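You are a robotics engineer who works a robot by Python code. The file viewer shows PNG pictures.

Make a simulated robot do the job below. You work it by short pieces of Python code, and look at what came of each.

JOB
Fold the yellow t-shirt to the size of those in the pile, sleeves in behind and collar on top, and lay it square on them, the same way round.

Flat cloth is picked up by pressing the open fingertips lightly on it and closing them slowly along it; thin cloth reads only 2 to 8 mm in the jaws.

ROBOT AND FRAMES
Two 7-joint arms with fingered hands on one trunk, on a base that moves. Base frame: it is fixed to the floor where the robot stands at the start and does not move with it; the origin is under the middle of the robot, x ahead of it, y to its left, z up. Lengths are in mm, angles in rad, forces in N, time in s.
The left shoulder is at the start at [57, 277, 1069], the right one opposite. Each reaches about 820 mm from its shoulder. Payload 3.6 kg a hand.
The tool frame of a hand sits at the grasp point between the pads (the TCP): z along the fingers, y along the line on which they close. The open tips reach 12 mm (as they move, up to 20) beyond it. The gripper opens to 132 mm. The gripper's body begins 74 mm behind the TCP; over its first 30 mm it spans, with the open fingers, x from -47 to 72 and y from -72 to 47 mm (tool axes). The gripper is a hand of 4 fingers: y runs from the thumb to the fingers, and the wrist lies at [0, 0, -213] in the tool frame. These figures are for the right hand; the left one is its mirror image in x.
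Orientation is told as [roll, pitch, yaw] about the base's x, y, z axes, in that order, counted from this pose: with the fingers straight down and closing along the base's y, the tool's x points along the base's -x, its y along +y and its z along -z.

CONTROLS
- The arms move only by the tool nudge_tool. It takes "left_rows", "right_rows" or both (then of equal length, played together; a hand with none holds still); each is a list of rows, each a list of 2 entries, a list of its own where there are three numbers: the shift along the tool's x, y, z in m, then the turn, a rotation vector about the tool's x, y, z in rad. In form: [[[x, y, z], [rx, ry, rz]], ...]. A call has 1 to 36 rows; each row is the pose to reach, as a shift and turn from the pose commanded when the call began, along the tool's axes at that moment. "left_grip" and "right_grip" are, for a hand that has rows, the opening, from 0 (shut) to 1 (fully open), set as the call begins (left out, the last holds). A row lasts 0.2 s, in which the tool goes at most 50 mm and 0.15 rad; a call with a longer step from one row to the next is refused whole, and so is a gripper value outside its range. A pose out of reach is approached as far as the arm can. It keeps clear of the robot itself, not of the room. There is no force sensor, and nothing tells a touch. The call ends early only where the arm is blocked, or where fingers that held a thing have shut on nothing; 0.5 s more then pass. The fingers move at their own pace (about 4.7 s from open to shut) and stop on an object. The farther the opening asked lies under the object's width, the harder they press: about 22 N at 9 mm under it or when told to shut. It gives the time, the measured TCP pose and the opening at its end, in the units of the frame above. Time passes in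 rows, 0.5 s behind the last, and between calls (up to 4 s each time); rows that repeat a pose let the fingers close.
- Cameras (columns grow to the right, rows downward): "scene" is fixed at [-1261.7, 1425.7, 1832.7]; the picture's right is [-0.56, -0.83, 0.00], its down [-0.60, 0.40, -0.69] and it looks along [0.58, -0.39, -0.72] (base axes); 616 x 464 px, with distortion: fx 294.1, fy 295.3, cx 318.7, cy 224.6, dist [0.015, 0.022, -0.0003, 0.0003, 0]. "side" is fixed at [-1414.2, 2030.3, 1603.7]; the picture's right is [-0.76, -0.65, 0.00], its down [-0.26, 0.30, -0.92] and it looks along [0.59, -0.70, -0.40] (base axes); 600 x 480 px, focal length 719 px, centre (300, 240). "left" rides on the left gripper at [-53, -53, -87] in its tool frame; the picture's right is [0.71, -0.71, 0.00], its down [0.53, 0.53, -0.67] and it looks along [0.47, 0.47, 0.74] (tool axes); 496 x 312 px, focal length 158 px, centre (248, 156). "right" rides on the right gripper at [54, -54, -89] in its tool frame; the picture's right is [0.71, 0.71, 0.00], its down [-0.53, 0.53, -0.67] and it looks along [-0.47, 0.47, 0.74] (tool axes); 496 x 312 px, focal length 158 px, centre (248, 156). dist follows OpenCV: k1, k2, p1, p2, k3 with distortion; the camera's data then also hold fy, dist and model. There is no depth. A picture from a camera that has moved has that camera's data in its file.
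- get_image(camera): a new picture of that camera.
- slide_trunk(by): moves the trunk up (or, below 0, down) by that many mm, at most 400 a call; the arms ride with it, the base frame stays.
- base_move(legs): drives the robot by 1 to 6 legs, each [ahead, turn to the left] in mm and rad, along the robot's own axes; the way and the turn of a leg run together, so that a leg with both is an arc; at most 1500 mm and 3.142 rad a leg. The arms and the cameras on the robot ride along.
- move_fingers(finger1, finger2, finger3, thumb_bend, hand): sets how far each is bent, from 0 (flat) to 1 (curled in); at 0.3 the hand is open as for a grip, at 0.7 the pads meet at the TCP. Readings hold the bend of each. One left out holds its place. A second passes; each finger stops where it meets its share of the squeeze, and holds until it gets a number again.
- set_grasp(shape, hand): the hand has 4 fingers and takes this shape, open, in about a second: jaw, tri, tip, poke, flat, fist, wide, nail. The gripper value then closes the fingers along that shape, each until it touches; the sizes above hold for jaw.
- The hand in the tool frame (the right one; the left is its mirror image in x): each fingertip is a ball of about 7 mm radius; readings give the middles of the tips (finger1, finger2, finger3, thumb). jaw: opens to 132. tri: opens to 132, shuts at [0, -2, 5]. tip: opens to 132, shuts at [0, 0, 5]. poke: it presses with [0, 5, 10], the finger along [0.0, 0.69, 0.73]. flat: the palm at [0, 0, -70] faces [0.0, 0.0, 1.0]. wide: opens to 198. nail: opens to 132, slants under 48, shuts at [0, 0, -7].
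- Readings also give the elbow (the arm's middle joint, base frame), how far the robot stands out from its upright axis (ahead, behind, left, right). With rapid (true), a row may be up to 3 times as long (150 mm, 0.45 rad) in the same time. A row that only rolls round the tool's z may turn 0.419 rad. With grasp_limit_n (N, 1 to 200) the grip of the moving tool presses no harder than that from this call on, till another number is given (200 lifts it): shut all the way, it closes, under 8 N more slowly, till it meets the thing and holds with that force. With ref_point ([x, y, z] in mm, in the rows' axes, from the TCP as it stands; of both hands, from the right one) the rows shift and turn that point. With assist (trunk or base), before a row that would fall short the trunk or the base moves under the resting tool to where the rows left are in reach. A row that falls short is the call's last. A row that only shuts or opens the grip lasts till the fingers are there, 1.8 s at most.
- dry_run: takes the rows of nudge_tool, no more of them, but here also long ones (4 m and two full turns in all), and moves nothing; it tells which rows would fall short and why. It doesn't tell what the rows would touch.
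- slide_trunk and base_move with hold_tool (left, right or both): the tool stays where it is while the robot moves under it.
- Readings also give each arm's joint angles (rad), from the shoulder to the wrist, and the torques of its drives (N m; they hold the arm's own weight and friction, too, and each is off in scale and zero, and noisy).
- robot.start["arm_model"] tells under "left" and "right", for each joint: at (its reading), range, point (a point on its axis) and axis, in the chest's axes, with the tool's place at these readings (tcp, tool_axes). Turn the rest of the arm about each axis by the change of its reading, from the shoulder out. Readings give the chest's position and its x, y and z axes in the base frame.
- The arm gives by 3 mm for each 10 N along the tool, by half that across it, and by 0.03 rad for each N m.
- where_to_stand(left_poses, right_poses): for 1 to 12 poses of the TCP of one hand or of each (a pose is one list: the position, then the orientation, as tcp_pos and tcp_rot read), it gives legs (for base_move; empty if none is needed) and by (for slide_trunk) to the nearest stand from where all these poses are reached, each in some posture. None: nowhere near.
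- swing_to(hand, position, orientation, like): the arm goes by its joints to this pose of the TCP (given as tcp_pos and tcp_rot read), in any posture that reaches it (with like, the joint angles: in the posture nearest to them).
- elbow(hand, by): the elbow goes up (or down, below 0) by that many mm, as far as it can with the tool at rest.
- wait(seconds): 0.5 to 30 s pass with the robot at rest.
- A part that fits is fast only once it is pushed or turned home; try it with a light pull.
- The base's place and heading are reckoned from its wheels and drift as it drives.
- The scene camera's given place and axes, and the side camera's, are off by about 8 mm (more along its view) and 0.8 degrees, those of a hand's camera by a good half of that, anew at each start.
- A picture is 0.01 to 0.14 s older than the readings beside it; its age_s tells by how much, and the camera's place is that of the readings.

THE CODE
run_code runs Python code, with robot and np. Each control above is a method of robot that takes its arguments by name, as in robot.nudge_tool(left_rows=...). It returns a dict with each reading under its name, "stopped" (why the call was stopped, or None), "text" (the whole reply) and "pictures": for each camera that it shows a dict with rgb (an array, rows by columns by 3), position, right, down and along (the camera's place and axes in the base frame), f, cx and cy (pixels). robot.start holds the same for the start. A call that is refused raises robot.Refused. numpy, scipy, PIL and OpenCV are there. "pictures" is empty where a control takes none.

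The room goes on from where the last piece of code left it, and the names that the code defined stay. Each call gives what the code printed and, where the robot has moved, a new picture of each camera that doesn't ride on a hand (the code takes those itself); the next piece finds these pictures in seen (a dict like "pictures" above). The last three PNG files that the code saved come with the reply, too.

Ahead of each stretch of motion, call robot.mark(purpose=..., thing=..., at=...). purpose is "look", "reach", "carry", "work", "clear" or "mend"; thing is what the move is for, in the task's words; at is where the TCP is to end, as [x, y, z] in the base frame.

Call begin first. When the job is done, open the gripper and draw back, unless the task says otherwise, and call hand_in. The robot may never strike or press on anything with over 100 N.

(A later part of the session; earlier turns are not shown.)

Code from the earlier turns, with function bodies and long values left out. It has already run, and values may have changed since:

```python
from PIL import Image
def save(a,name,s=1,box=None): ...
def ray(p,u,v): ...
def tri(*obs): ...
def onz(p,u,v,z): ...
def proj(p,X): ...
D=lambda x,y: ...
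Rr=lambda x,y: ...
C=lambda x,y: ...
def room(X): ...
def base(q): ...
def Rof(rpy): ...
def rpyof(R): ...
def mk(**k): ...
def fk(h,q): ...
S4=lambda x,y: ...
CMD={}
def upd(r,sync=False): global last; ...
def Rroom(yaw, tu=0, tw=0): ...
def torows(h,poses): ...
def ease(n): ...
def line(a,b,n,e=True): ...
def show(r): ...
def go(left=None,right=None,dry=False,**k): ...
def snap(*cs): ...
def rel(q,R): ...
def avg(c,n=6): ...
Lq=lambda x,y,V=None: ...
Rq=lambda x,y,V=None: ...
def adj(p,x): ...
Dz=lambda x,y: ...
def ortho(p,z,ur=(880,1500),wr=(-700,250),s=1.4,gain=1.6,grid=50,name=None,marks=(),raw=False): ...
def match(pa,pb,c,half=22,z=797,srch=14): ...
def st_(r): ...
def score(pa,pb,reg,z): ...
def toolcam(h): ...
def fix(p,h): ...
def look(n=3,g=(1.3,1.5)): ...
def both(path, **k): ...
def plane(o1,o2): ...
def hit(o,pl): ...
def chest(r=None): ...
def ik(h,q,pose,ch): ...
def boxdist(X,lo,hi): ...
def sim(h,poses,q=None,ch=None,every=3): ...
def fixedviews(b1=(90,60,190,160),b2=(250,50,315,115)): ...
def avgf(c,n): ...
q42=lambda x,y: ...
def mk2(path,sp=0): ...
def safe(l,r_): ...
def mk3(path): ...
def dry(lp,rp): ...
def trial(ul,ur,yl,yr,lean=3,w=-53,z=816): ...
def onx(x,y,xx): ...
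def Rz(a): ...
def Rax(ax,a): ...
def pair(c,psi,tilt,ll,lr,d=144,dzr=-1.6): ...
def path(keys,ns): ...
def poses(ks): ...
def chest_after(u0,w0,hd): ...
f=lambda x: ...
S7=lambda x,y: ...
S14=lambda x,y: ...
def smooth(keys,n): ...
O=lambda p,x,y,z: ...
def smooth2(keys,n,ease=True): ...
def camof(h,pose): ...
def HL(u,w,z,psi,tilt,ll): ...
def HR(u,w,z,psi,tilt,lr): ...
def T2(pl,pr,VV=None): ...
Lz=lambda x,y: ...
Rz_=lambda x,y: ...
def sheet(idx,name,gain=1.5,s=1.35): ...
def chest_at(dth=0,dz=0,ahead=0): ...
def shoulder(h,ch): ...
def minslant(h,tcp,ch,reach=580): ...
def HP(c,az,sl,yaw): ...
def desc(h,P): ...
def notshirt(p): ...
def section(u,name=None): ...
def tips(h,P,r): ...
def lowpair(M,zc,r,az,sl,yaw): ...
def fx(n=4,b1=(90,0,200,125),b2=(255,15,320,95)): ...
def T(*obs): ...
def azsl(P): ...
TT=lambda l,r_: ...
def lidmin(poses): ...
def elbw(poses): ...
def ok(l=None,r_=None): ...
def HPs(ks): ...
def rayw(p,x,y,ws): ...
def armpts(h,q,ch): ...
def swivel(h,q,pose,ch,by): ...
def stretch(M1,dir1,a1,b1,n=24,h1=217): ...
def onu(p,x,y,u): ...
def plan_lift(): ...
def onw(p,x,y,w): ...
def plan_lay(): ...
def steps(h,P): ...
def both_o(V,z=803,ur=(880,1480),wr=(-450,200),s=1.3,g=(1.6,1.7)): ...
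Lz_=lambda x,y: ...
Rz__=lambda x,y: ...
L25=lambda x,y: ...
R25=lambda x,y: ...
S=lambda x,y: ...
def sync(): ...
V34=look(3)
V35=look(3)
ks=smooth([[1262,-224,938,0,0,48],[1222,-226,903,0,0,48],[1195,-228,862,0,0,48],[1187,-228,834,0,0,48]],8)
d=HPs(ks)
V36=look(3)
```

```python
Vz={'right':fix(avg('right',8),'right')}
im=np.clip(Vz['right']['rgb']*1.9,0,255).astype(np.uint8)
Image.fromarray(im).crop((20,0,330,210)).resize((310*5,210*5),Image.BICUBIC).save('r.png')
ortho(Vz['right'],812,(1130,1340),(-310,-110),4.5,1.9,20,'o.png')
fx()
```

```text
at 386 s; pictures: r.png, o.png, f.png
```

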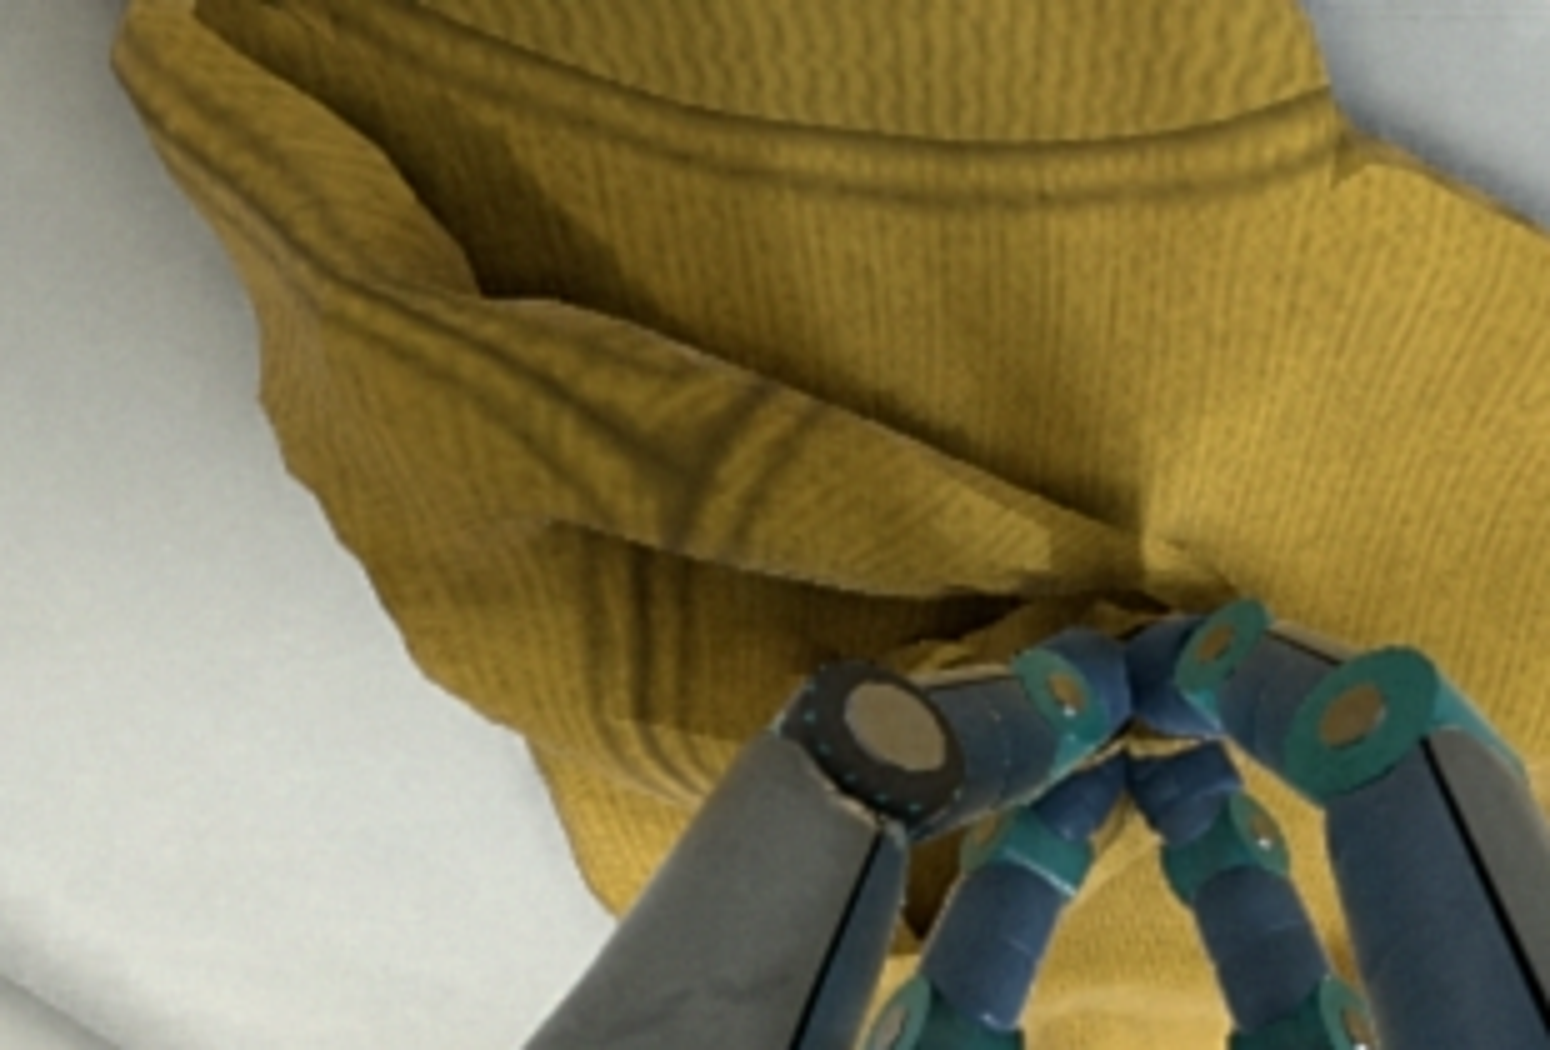

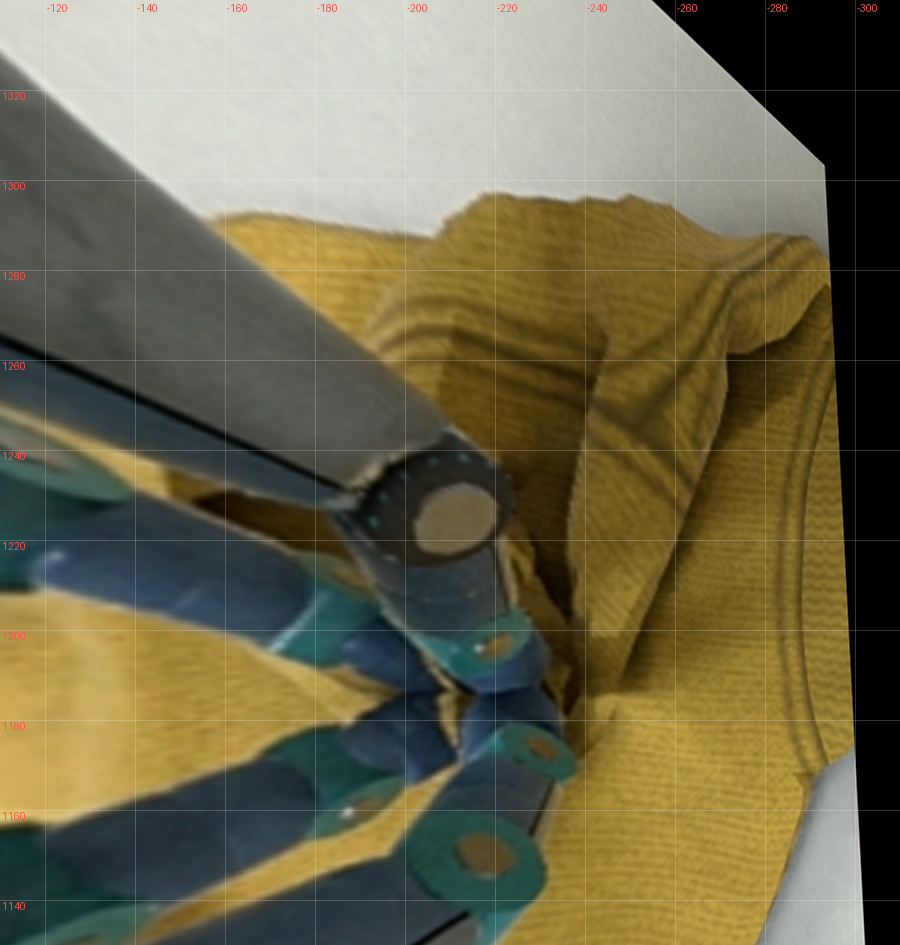

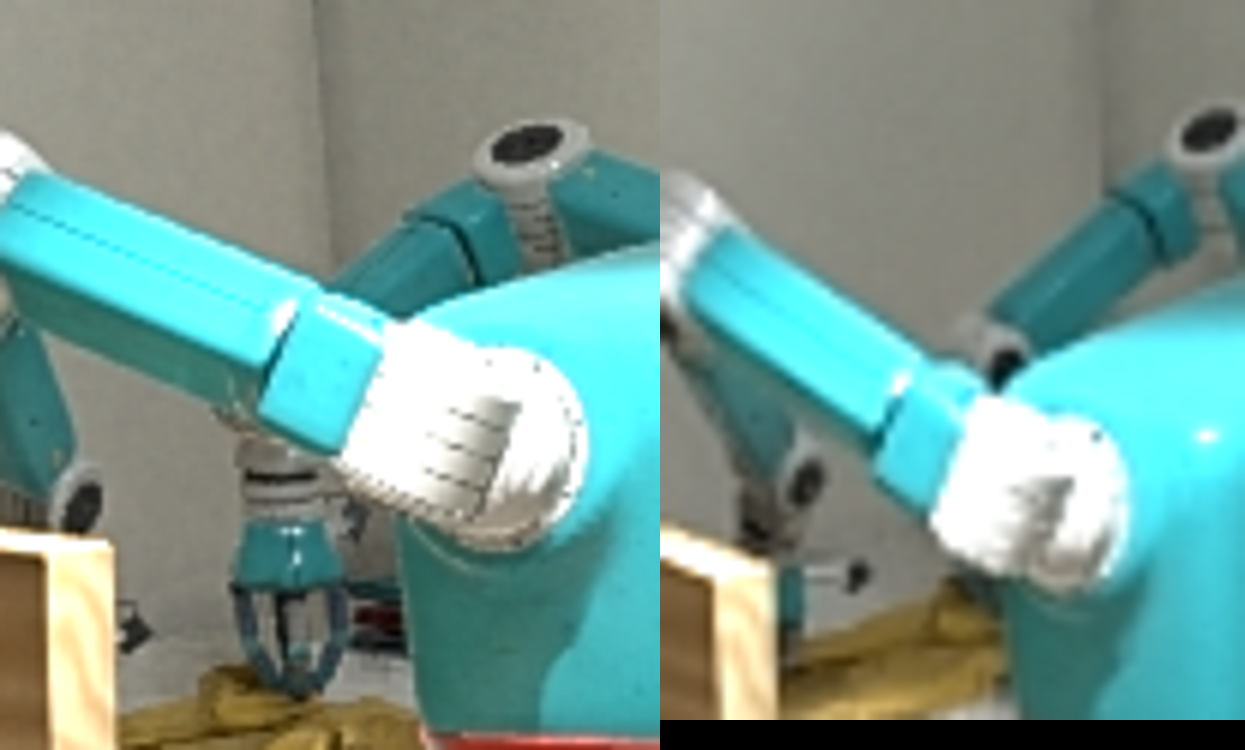

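```python
k1=smooth([[1187,-228,834,0,0,48],[1235,-225,905,0,0,48],[1320,-219,935,0,4,48],[1385,-214,905,0,12,48],[1398,-213,878,0,15,48]],14)
k2=smooth([[1398,-213,878,0,15,48],[1358,-217,902,0,8,48],[1310,-222,908,0,2,48],[1264,-226,890,0,0,48],[1238,-229,858,0,0,48]],12)
d=HPs(k1+k2);print(steps('right',d))
print([round(np.linalg.norm(p[0]-CMD['left'][0])) for p in d])
robot.mark(purpose='mend',thing='far sleeve fold of the yellow t-shirt',at=d[-1][0].tolist())
if ok(None,d):
    r=go(None,d)
V37=look(3)
ortho(V37['right'],812,(1100,1380),(-330,-30),3,1.8,20,'o.png')
```

```text
(np.float64(38.4), np.float64(0.061))
[288, 288, 288, 290, 295, 302, 310, 317, 322, 325, 325, 325, 324, 324, 323, 321, 317, 313, 308, 302, 297, 293, 290, 289, 289, 288]
reach True lid 999 relbow -485
t 391.9 stopped None
left [1226.6   58.4  833.3] cmd [1226.   58.  832.] rot [ 19.1  -5.8 -72.9] w 0.0 elbow [1030.3  220.6 1240.1] q [ 2.    0.54 -2.2   1.73 -1.64  0.63 -1.35]
right [1237.3 -228.7  859. ] cmd [1238. -229.  858.] rot [ 0.1  0.2 48.1] w 0.0 elbow [1123.  -476.5 1169.9] q [ 1.63  0.89 -1.67  1.7   1.71 -1.22 -1.16]
at 392 s; pictures: scene, side, l.png, r.png, o.png
```

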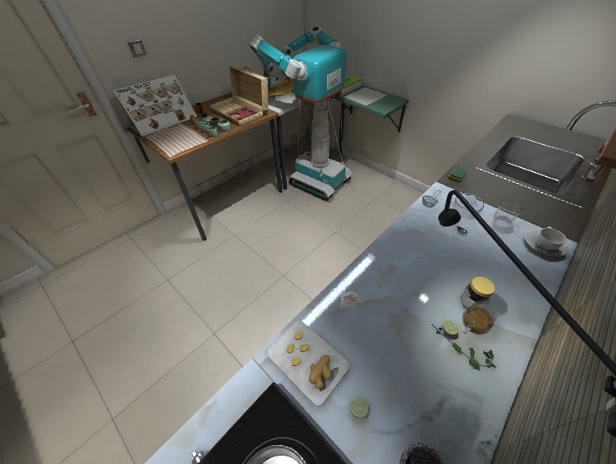

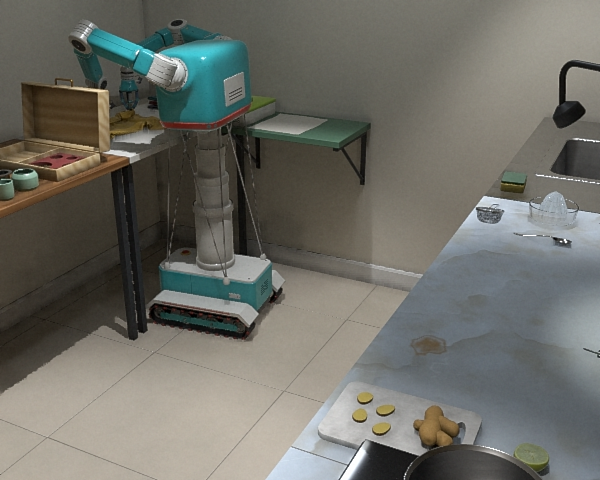

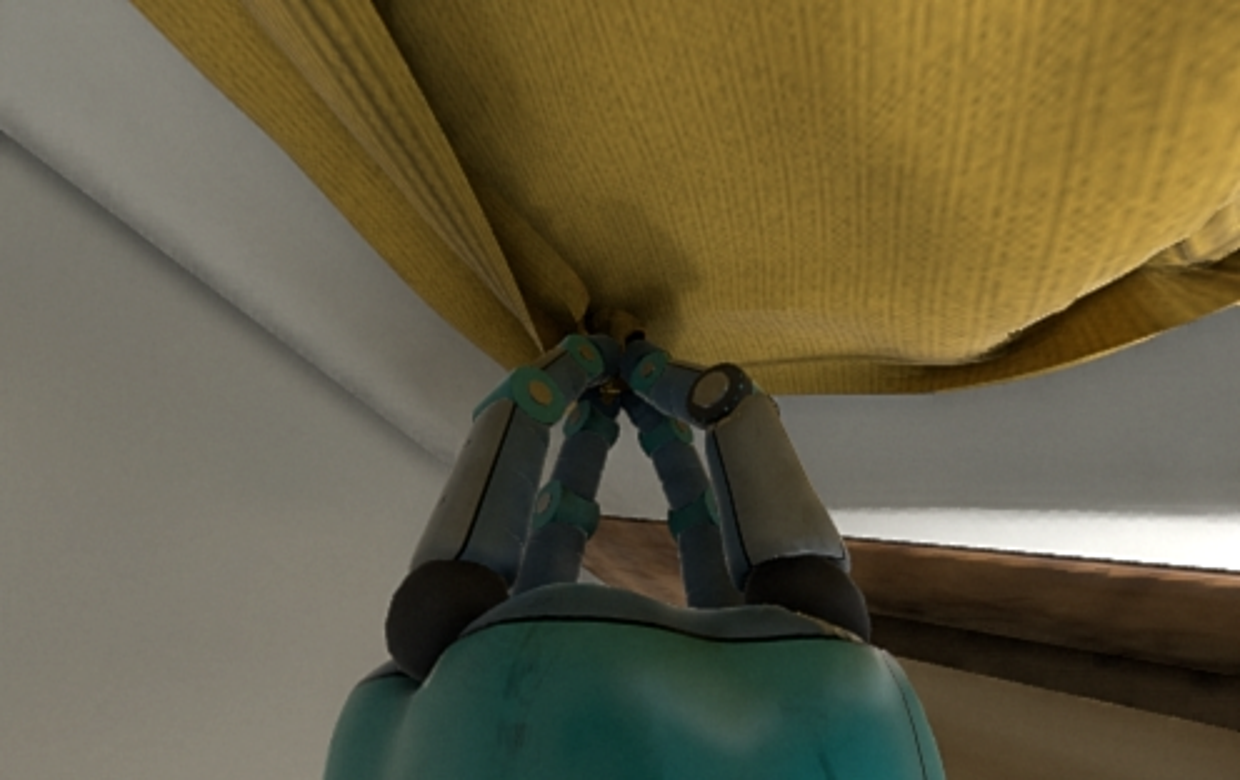

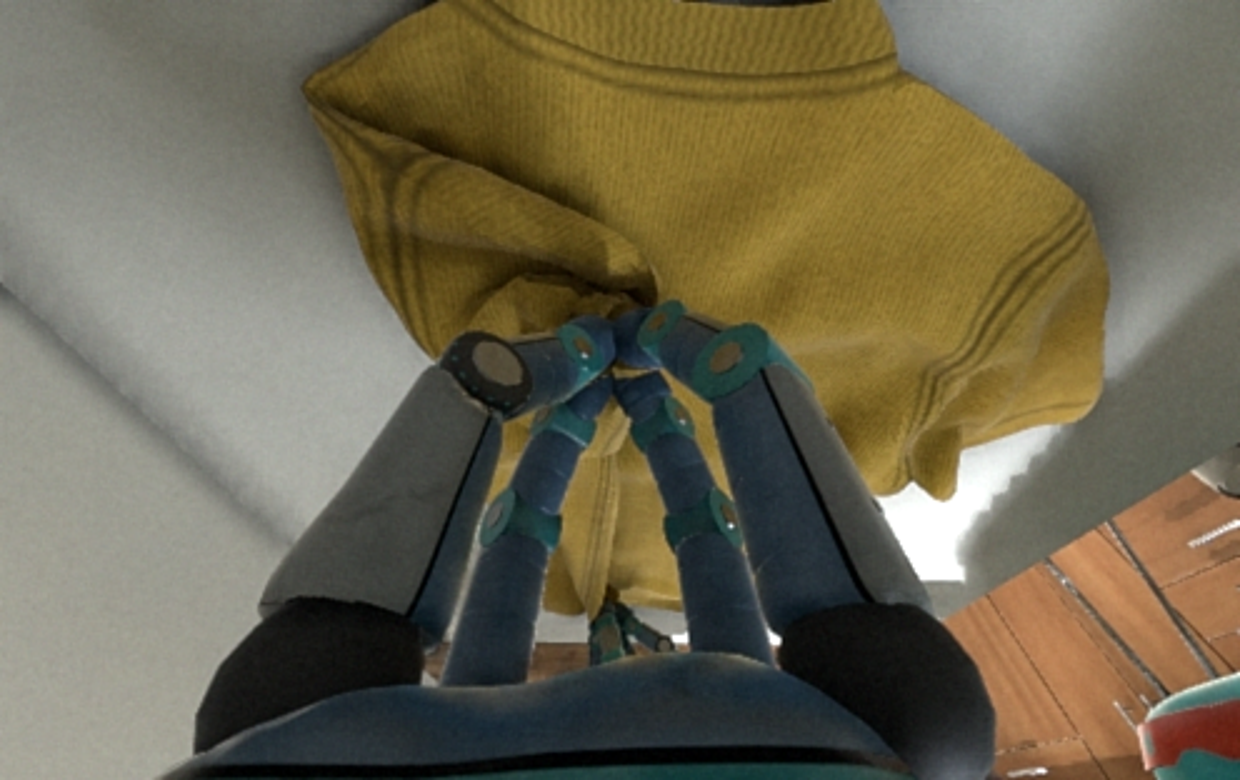

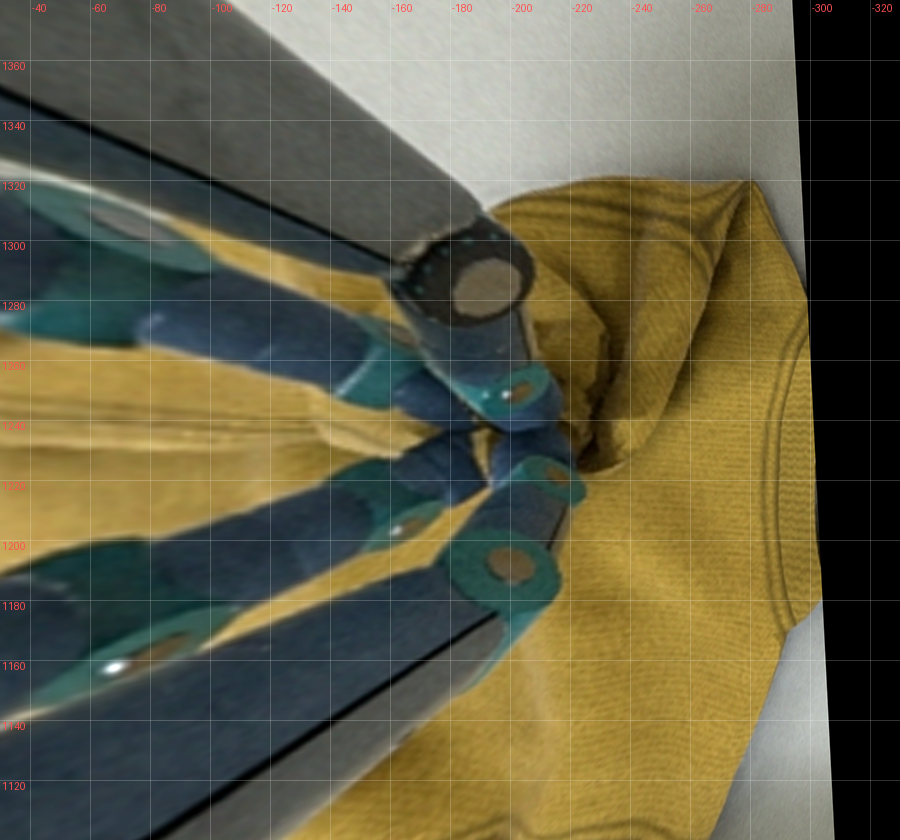

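```python
d=HPs(smooth([[1238,-229,858,0,0,48],[1221,-229,846,0,0,48],[1211,-229,832,0,0,48]],5))
dl=line(CMD['left'],HP([1224,60,824],0,12,-72),5)
robot.mark(purpose='work',thing='lay the far sleeve on the back of the yellow t-shirt',at=d[-1][0].tolist())
if ok(dl,d):
    r=go(dl,d)
V38=look(3)
ortho(V38['right'],812,(1100,1380),(-330,-30),3,1.8,20,'o.png')
```

```text
reach True lid 105 relbow -480
t 393.4 stopped None
left [1224.7   59.8  825.4] cmd [1224.   60.  824.] rot [ 11.6  -3.6 -72.4] w 0.0 elbow [1034.9  230.7 1220. ] q [ 1.92  0.55 -2.12  1.61 -1.39  0.74 -1.65]
right [1210.6 -228.9  832.9] cmd [1211. -229.  832.] rot [ 0.1  0.2 48.1] w 0.0 elbow [1123.5 -478.6 1164.1] q [ 1.62  0.89 -1.72  1.8   1.66 -1.15 -1.06]
at 393 s; pictures: scene, side, l.png, r.png, o.png
```

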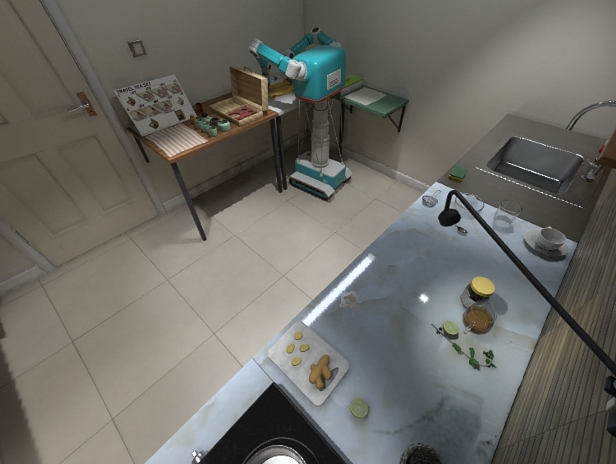

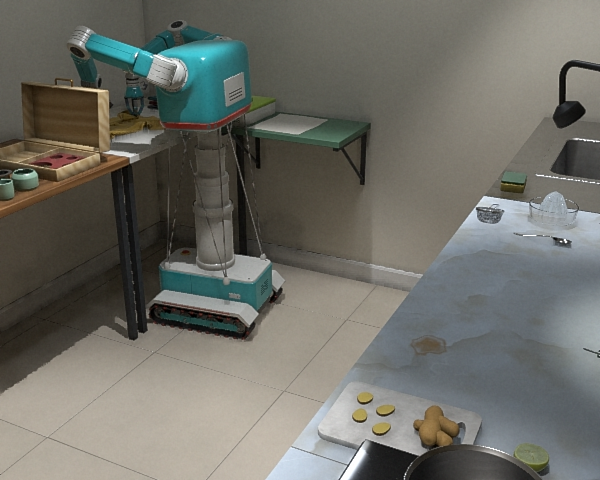

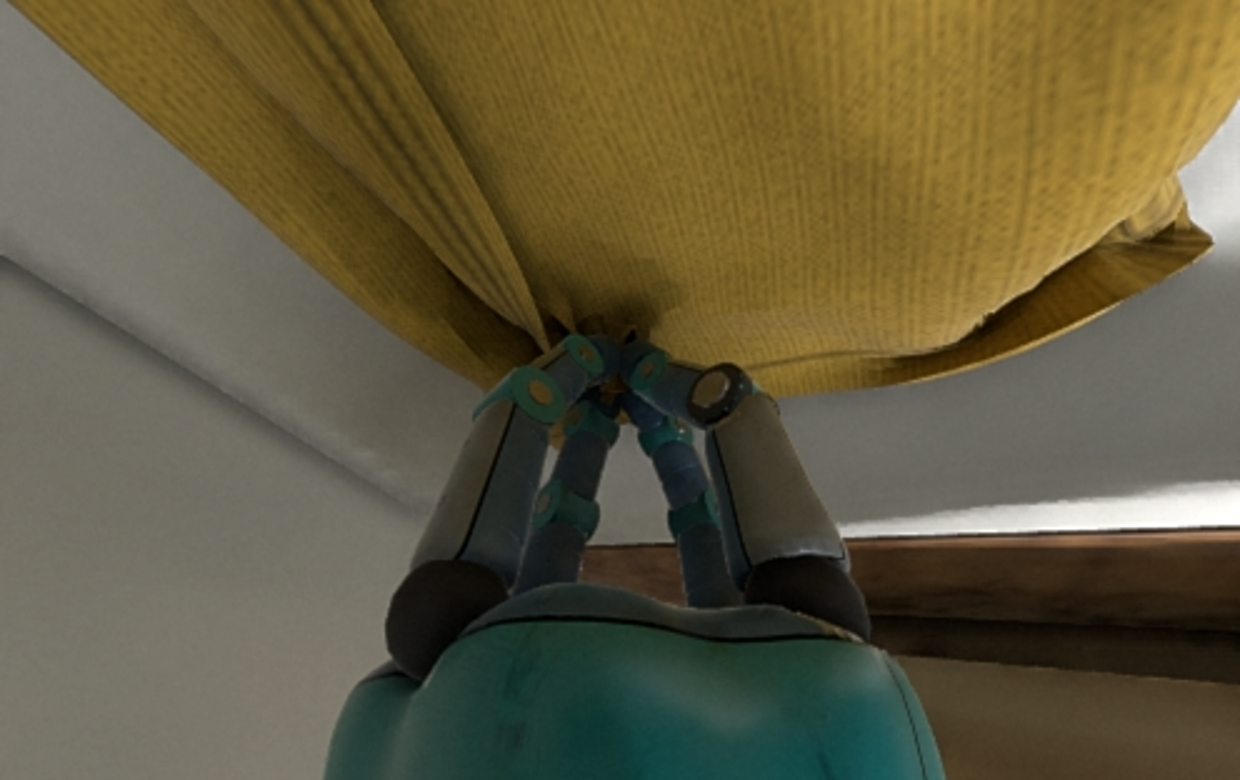

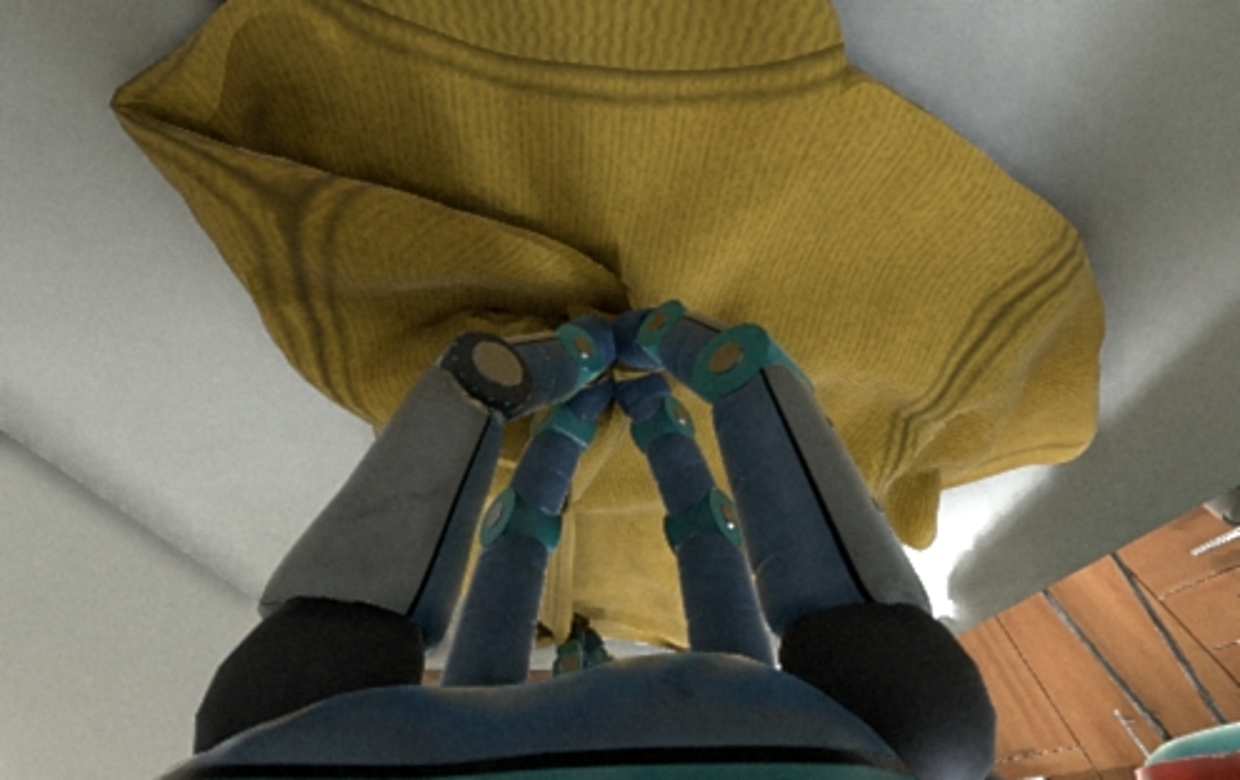

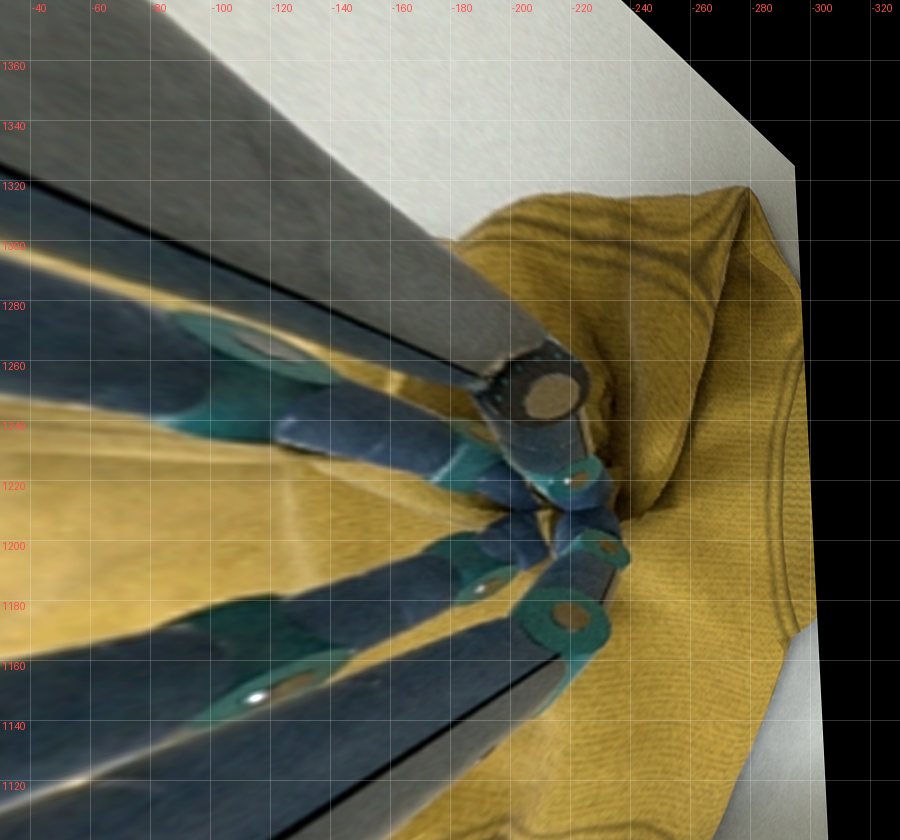

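```python
kr=[[1211,-229,832,0,0,48]]*4+smooth([[1211,-229,832,0,0,48],[1200,-228,885,0,0,48],[1130,-212,925,0,0,48],[1045,-195,925,0,0,48]],16)
for yaw_end in (-45,45):
    kl=[[1224,60,824,0,12,-72]]*4+smooth([[1224,60,824,0,12,-72],[1218,60,875,0,12,-72+(yaw_end+72)*.25],[1170,62,915,0,8,-72+(yaw_end+72)*.65],[1108,66,915,0,0,yaw_end]],16)
    dr=HPs(kr);dl=HPs(kl);print(steps('left',dl),steps('right',dr))
    ok(dl,dr)
    q=sim('left',dl,every=5)
    sim('left',line(dl[-1],HP([1105,72,811],0,0,yaw_end),5),q=q,every=5)
q=sim('right',dr,every=5)
sim('right',line(dr[-1],HP([1020,-172,810],0,0,48),5),q=q,every=5)
```

```text
(np.float64(18.5), np.float64(0.06)) (np.float64(24.9), np.float64(0.0))
reach True lid 104 relbow -490
left 4 q [ 1.92  0.55 -2.12  1.61 -1.38  0.73 -1.65] minmargin 0.45 j3 err 0.000 elbow [1036.  231. 1218.] wrist [1180.   60. 1034.] lid 104
left 9 q [ 2.01  0.61 -2.09  1.67 -1.31  0.79 -1.58] minmargin 0.48 j3 err 0.000 elbow [1022.  239. 1250.] wrist [1175.   60. 1081.] lid 127
left 14 q [ 2.15  0.73 -2.07  1.89 -1.17  0.87 -1.33] minmargin 0.49 j3 err 0.000 elbow [ 992.  258. 1294.] wrist [1130.   63. 1130.] lid 156
left 19 q [ 2.16  0.76 -2.08  1.98 -1.1   0.89 -1.23] minmargin 0.48 j3 err 0.000 elbow [ 986.  265. 1300.] wrist [1108.   66. 1128.] lid 154
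left 4 q [ 2.    0.61 -2.21  1.94 -1.32  0.68 -1.08] minmargin 0.35 j3 err 0.000 elbow [1024.  242. 1244.] wrist [1105.   72. 1024.] lid 103
(np.float64(18.5), np.float64(0.241)) (np.float64(24.9), np.float64(0.0))
reach True lid 104 relbow -490
left 4 q [ 1.92  0.55 -2.12  1.61 -1.38  0.73 -1.64] minmargin 0.45 j3 err 0.000 elbow [1036.  230. 1218.] wrist [1180.   60. 1034.] lid 105
left 9 q [ 2.03  0.6  -2.12  1.67 -1.28  0.77 -1.22] minmargin 0.45 j3 err 0.000 elbow [1022.  234. 1254.] wrist [1175.   60. 1081.] lid 131
left 14 q [ 2.25  0.66 -2.22  1.88 -1.03  0.75 -0.22] minmargin 0.35 j3 err 0.000 elbow [ 985.  230. 1317.] wrist [1130.   63. 1130.] lid 169
left 19 q [ 2.32  0.65 -2.29  1.97 -0.88  0.72  0.19] minmargin 0.28 j3 err 0.000 elbow [ 975.  221. 1333.] wrist [1108.   66. 1128.] lid 172
left 4 q [ 2.16  0.45 -2.42  1.93 -1.03  0.45  0.31] minmargin 0.14 j3 err 0.000 elbow [1019.  185. 1276.] wrist [1105.   72. 1024.] lid 135
right 4 q [ 1.62  0.89 -1.72  1.8   1.65 -1.15 -1.07] minmargin 0.72 j4 err 0.000 elbow [1123. -479. 1163.] wrist [1211. -229. 1047.] lid 474
right 9 q [ 1.7   0.95 -1.68  1.86  1.73 -1.22 -1.06] minmargin 0.65 j4 err 0.000 elbow [1115. -487. 1191.] wrist [1202. -228. 1095.] lid 473
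right 14 q [ 1.83  0.96 -1.62  2.19  1.77 -1.24 -0.73] minmargin 0.33 j4 err 0.000 elbow [1106. -482. 1229.] wrist [1104. -206. 1142.] lid 452
right 19 q [ 1.87  0.89 -1.61  2.35  1.74 -1.2  -0.49] minmargin 0.17 j4 err 0.000 elbow [1110. -459. 1237.] wrist [1045. -195. 1138.] lid 440
right 4 q [ 1.67  0.63 -1.79  2.29  1.35 -1.11 -0.25] minmargin 0.23 j4 err 0.000 elbow [1139. -400. 1157.] wrist [1020. -172. 1023.] lid 417
at 393 s; pictures: scene, side
```

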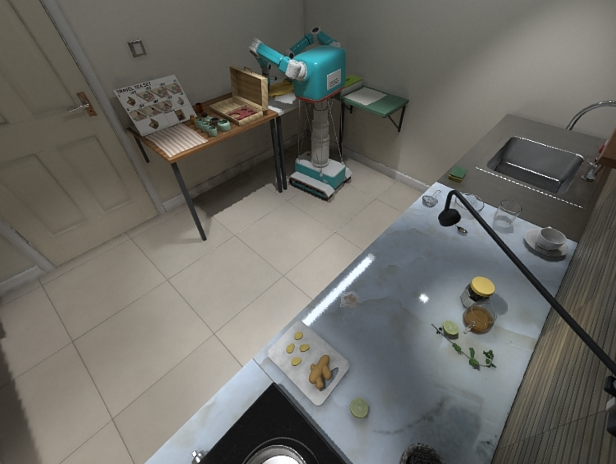

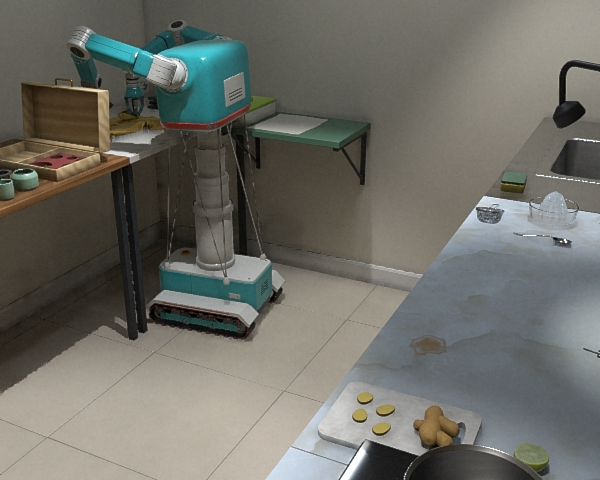

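```python
n=20
kr=[[1211,-229,832,0,0,48]]*5+smooth([[1211,-229,832,0,0,48],[1200,-228,885,0,0,48],[1135,-214,925,0,0,48],[1062,-200,925,0,0,48]],n)
pl=np.array(smooth([[1224,60,824,0,12,0],[1218,60,875,0,12,0],[1175,62,920,0,8,0],[1120,62,925,0,0,0]],n))
v=np.minimum(np.minimum(np.arange(n)**1.5/8,np.arange(n,0,-1)/2),1);pl[:,5]=-72+132*np.cumsum(v)/v.sum()
kl=[[1224,60,824,0,12,-72]]*5+list(pl)
dr=HPs(kr);dl=HPs(kl);print(steps('left',dl),steps('right',dr))
robot.mark(purpose='reach',thing='near sleeve and near hem corner of the yellow t-shirt',at=dr[-1][0].tolist())
if ok(dl,dr):
    r=go(dl,dr,left_grip=0.3,right_grip=0.3)
V39=look(4)
both_o(V39,806,(950,1380),(-350,150),1.7)
```

```text
(np.float64(14.6), np.float64(0.141)) (np.float64(18.7), np.float64(0.0))
reach True lid 104 relbow -491
t 399.5 stopped None
left [1120.9   62.3  925.8] cmd [1120.   62.  925.] rot [-0.2 -0.2 60. ] w 38.6 elbow [ 970.9  205.7 1343. ] q [ 2.37  0.61 -2.33  1.92 -0.76  0.72  0.35]
right [1061.7 -199.5  925.6] cmd [1062. -200.  925.] rot [ 0.   0.2 48.1] w 41.0 elbow [1109.3 -469.  1232.9] q [ 1.85  0.92 -1.6   2.31  1.75 -1.23 -0.56]
at 399 s; pictures: scene, side, l.png, r.png, o.png
```

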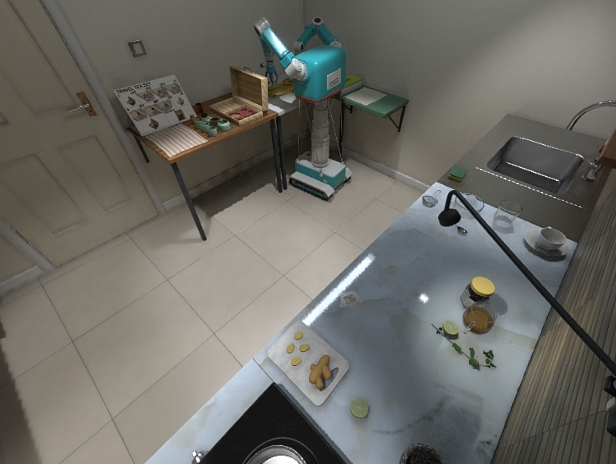

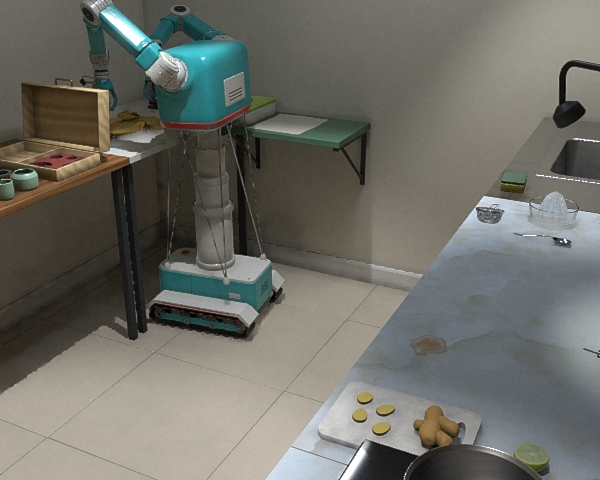

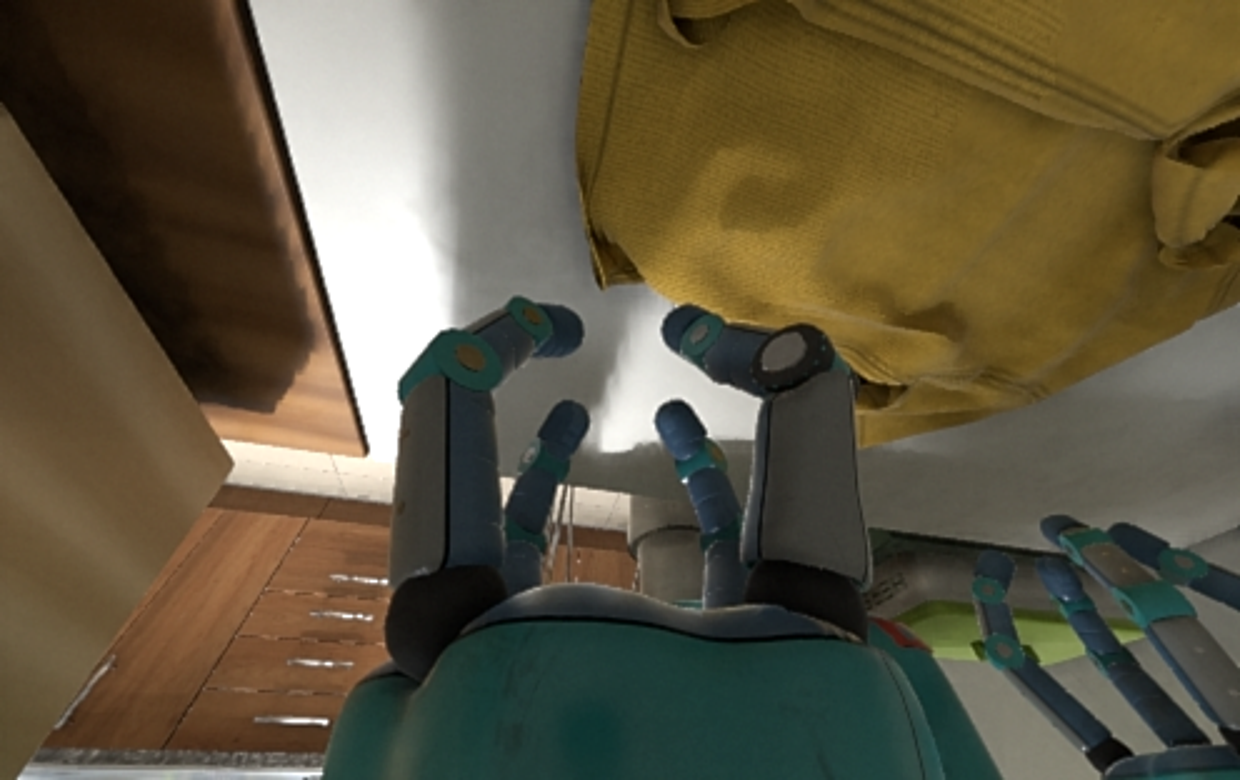

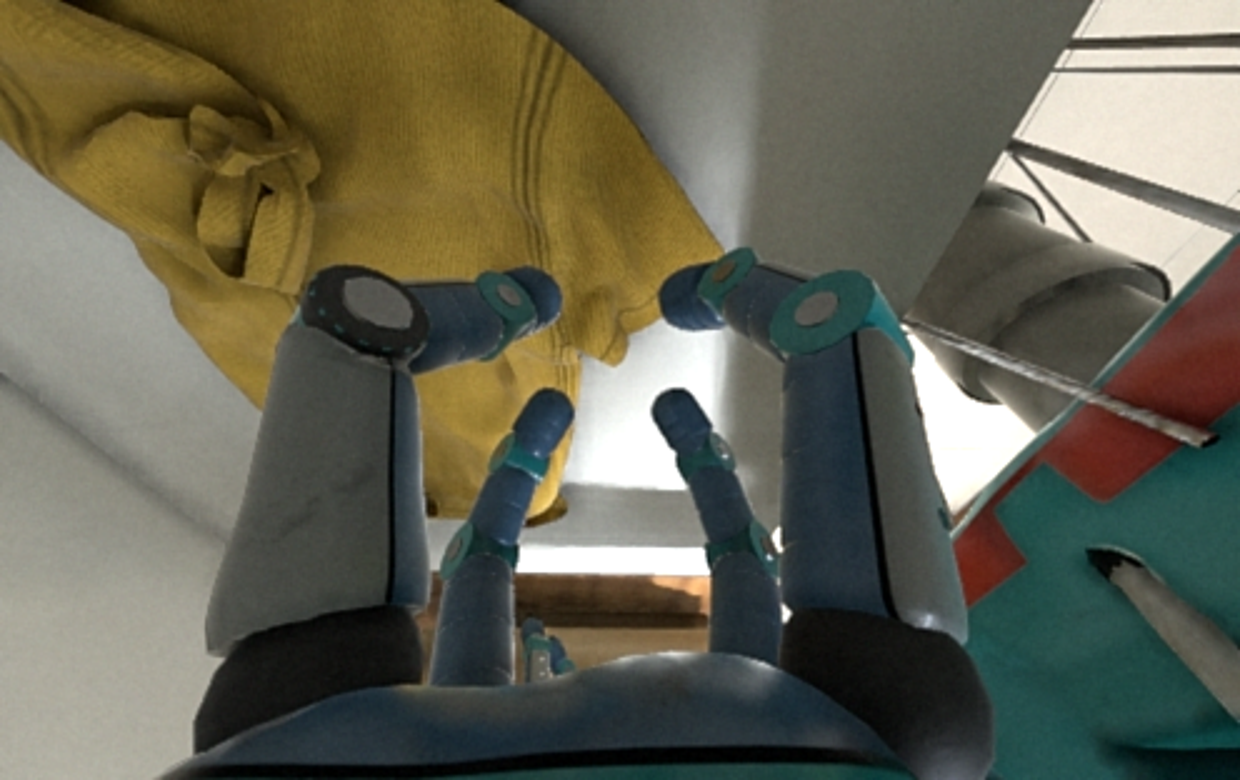

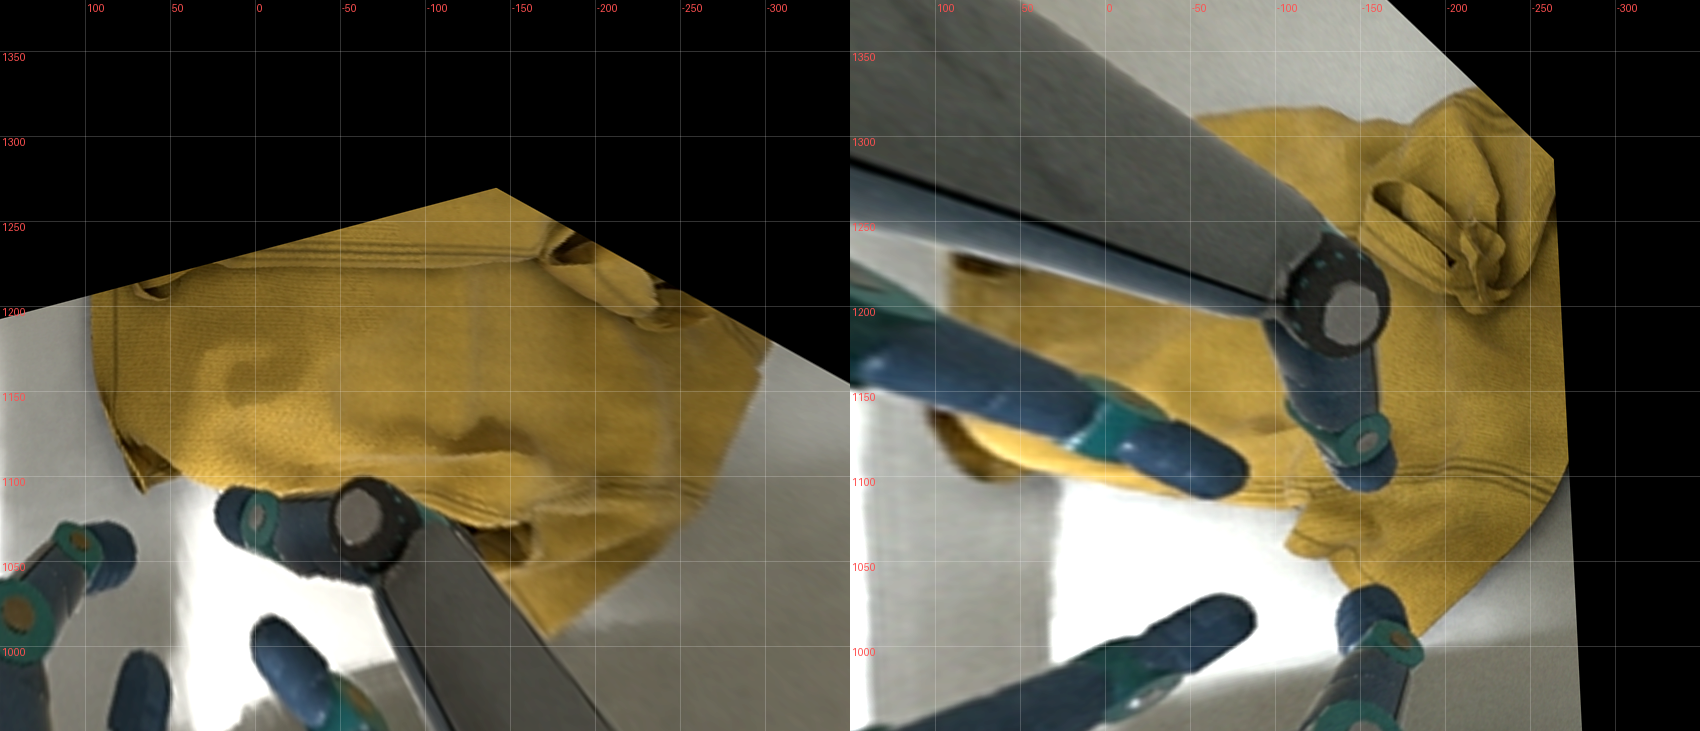

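```python
V39=look(10)
im=np.clip(V39['left']['rgb']*1.6,0,255).astype(np.uint8)
Image.fromarray(im).crop((215,0,496,195)).resize((281*5,195*5),Image.BICUBIC).save('l.png')
im=np.clip(V39['right']['rgb']*1.7,0,255).astype(np.uint8)
Image.fromarray(im).crop((130,0,320,225)).resize((190*5,225*5),Image.BICUBIC).save('r.png')
fx(6,(95,95,175,150),(260,70,305,105))
```

```text
at 399 s; pictures: l.png, r.png, f.png
```

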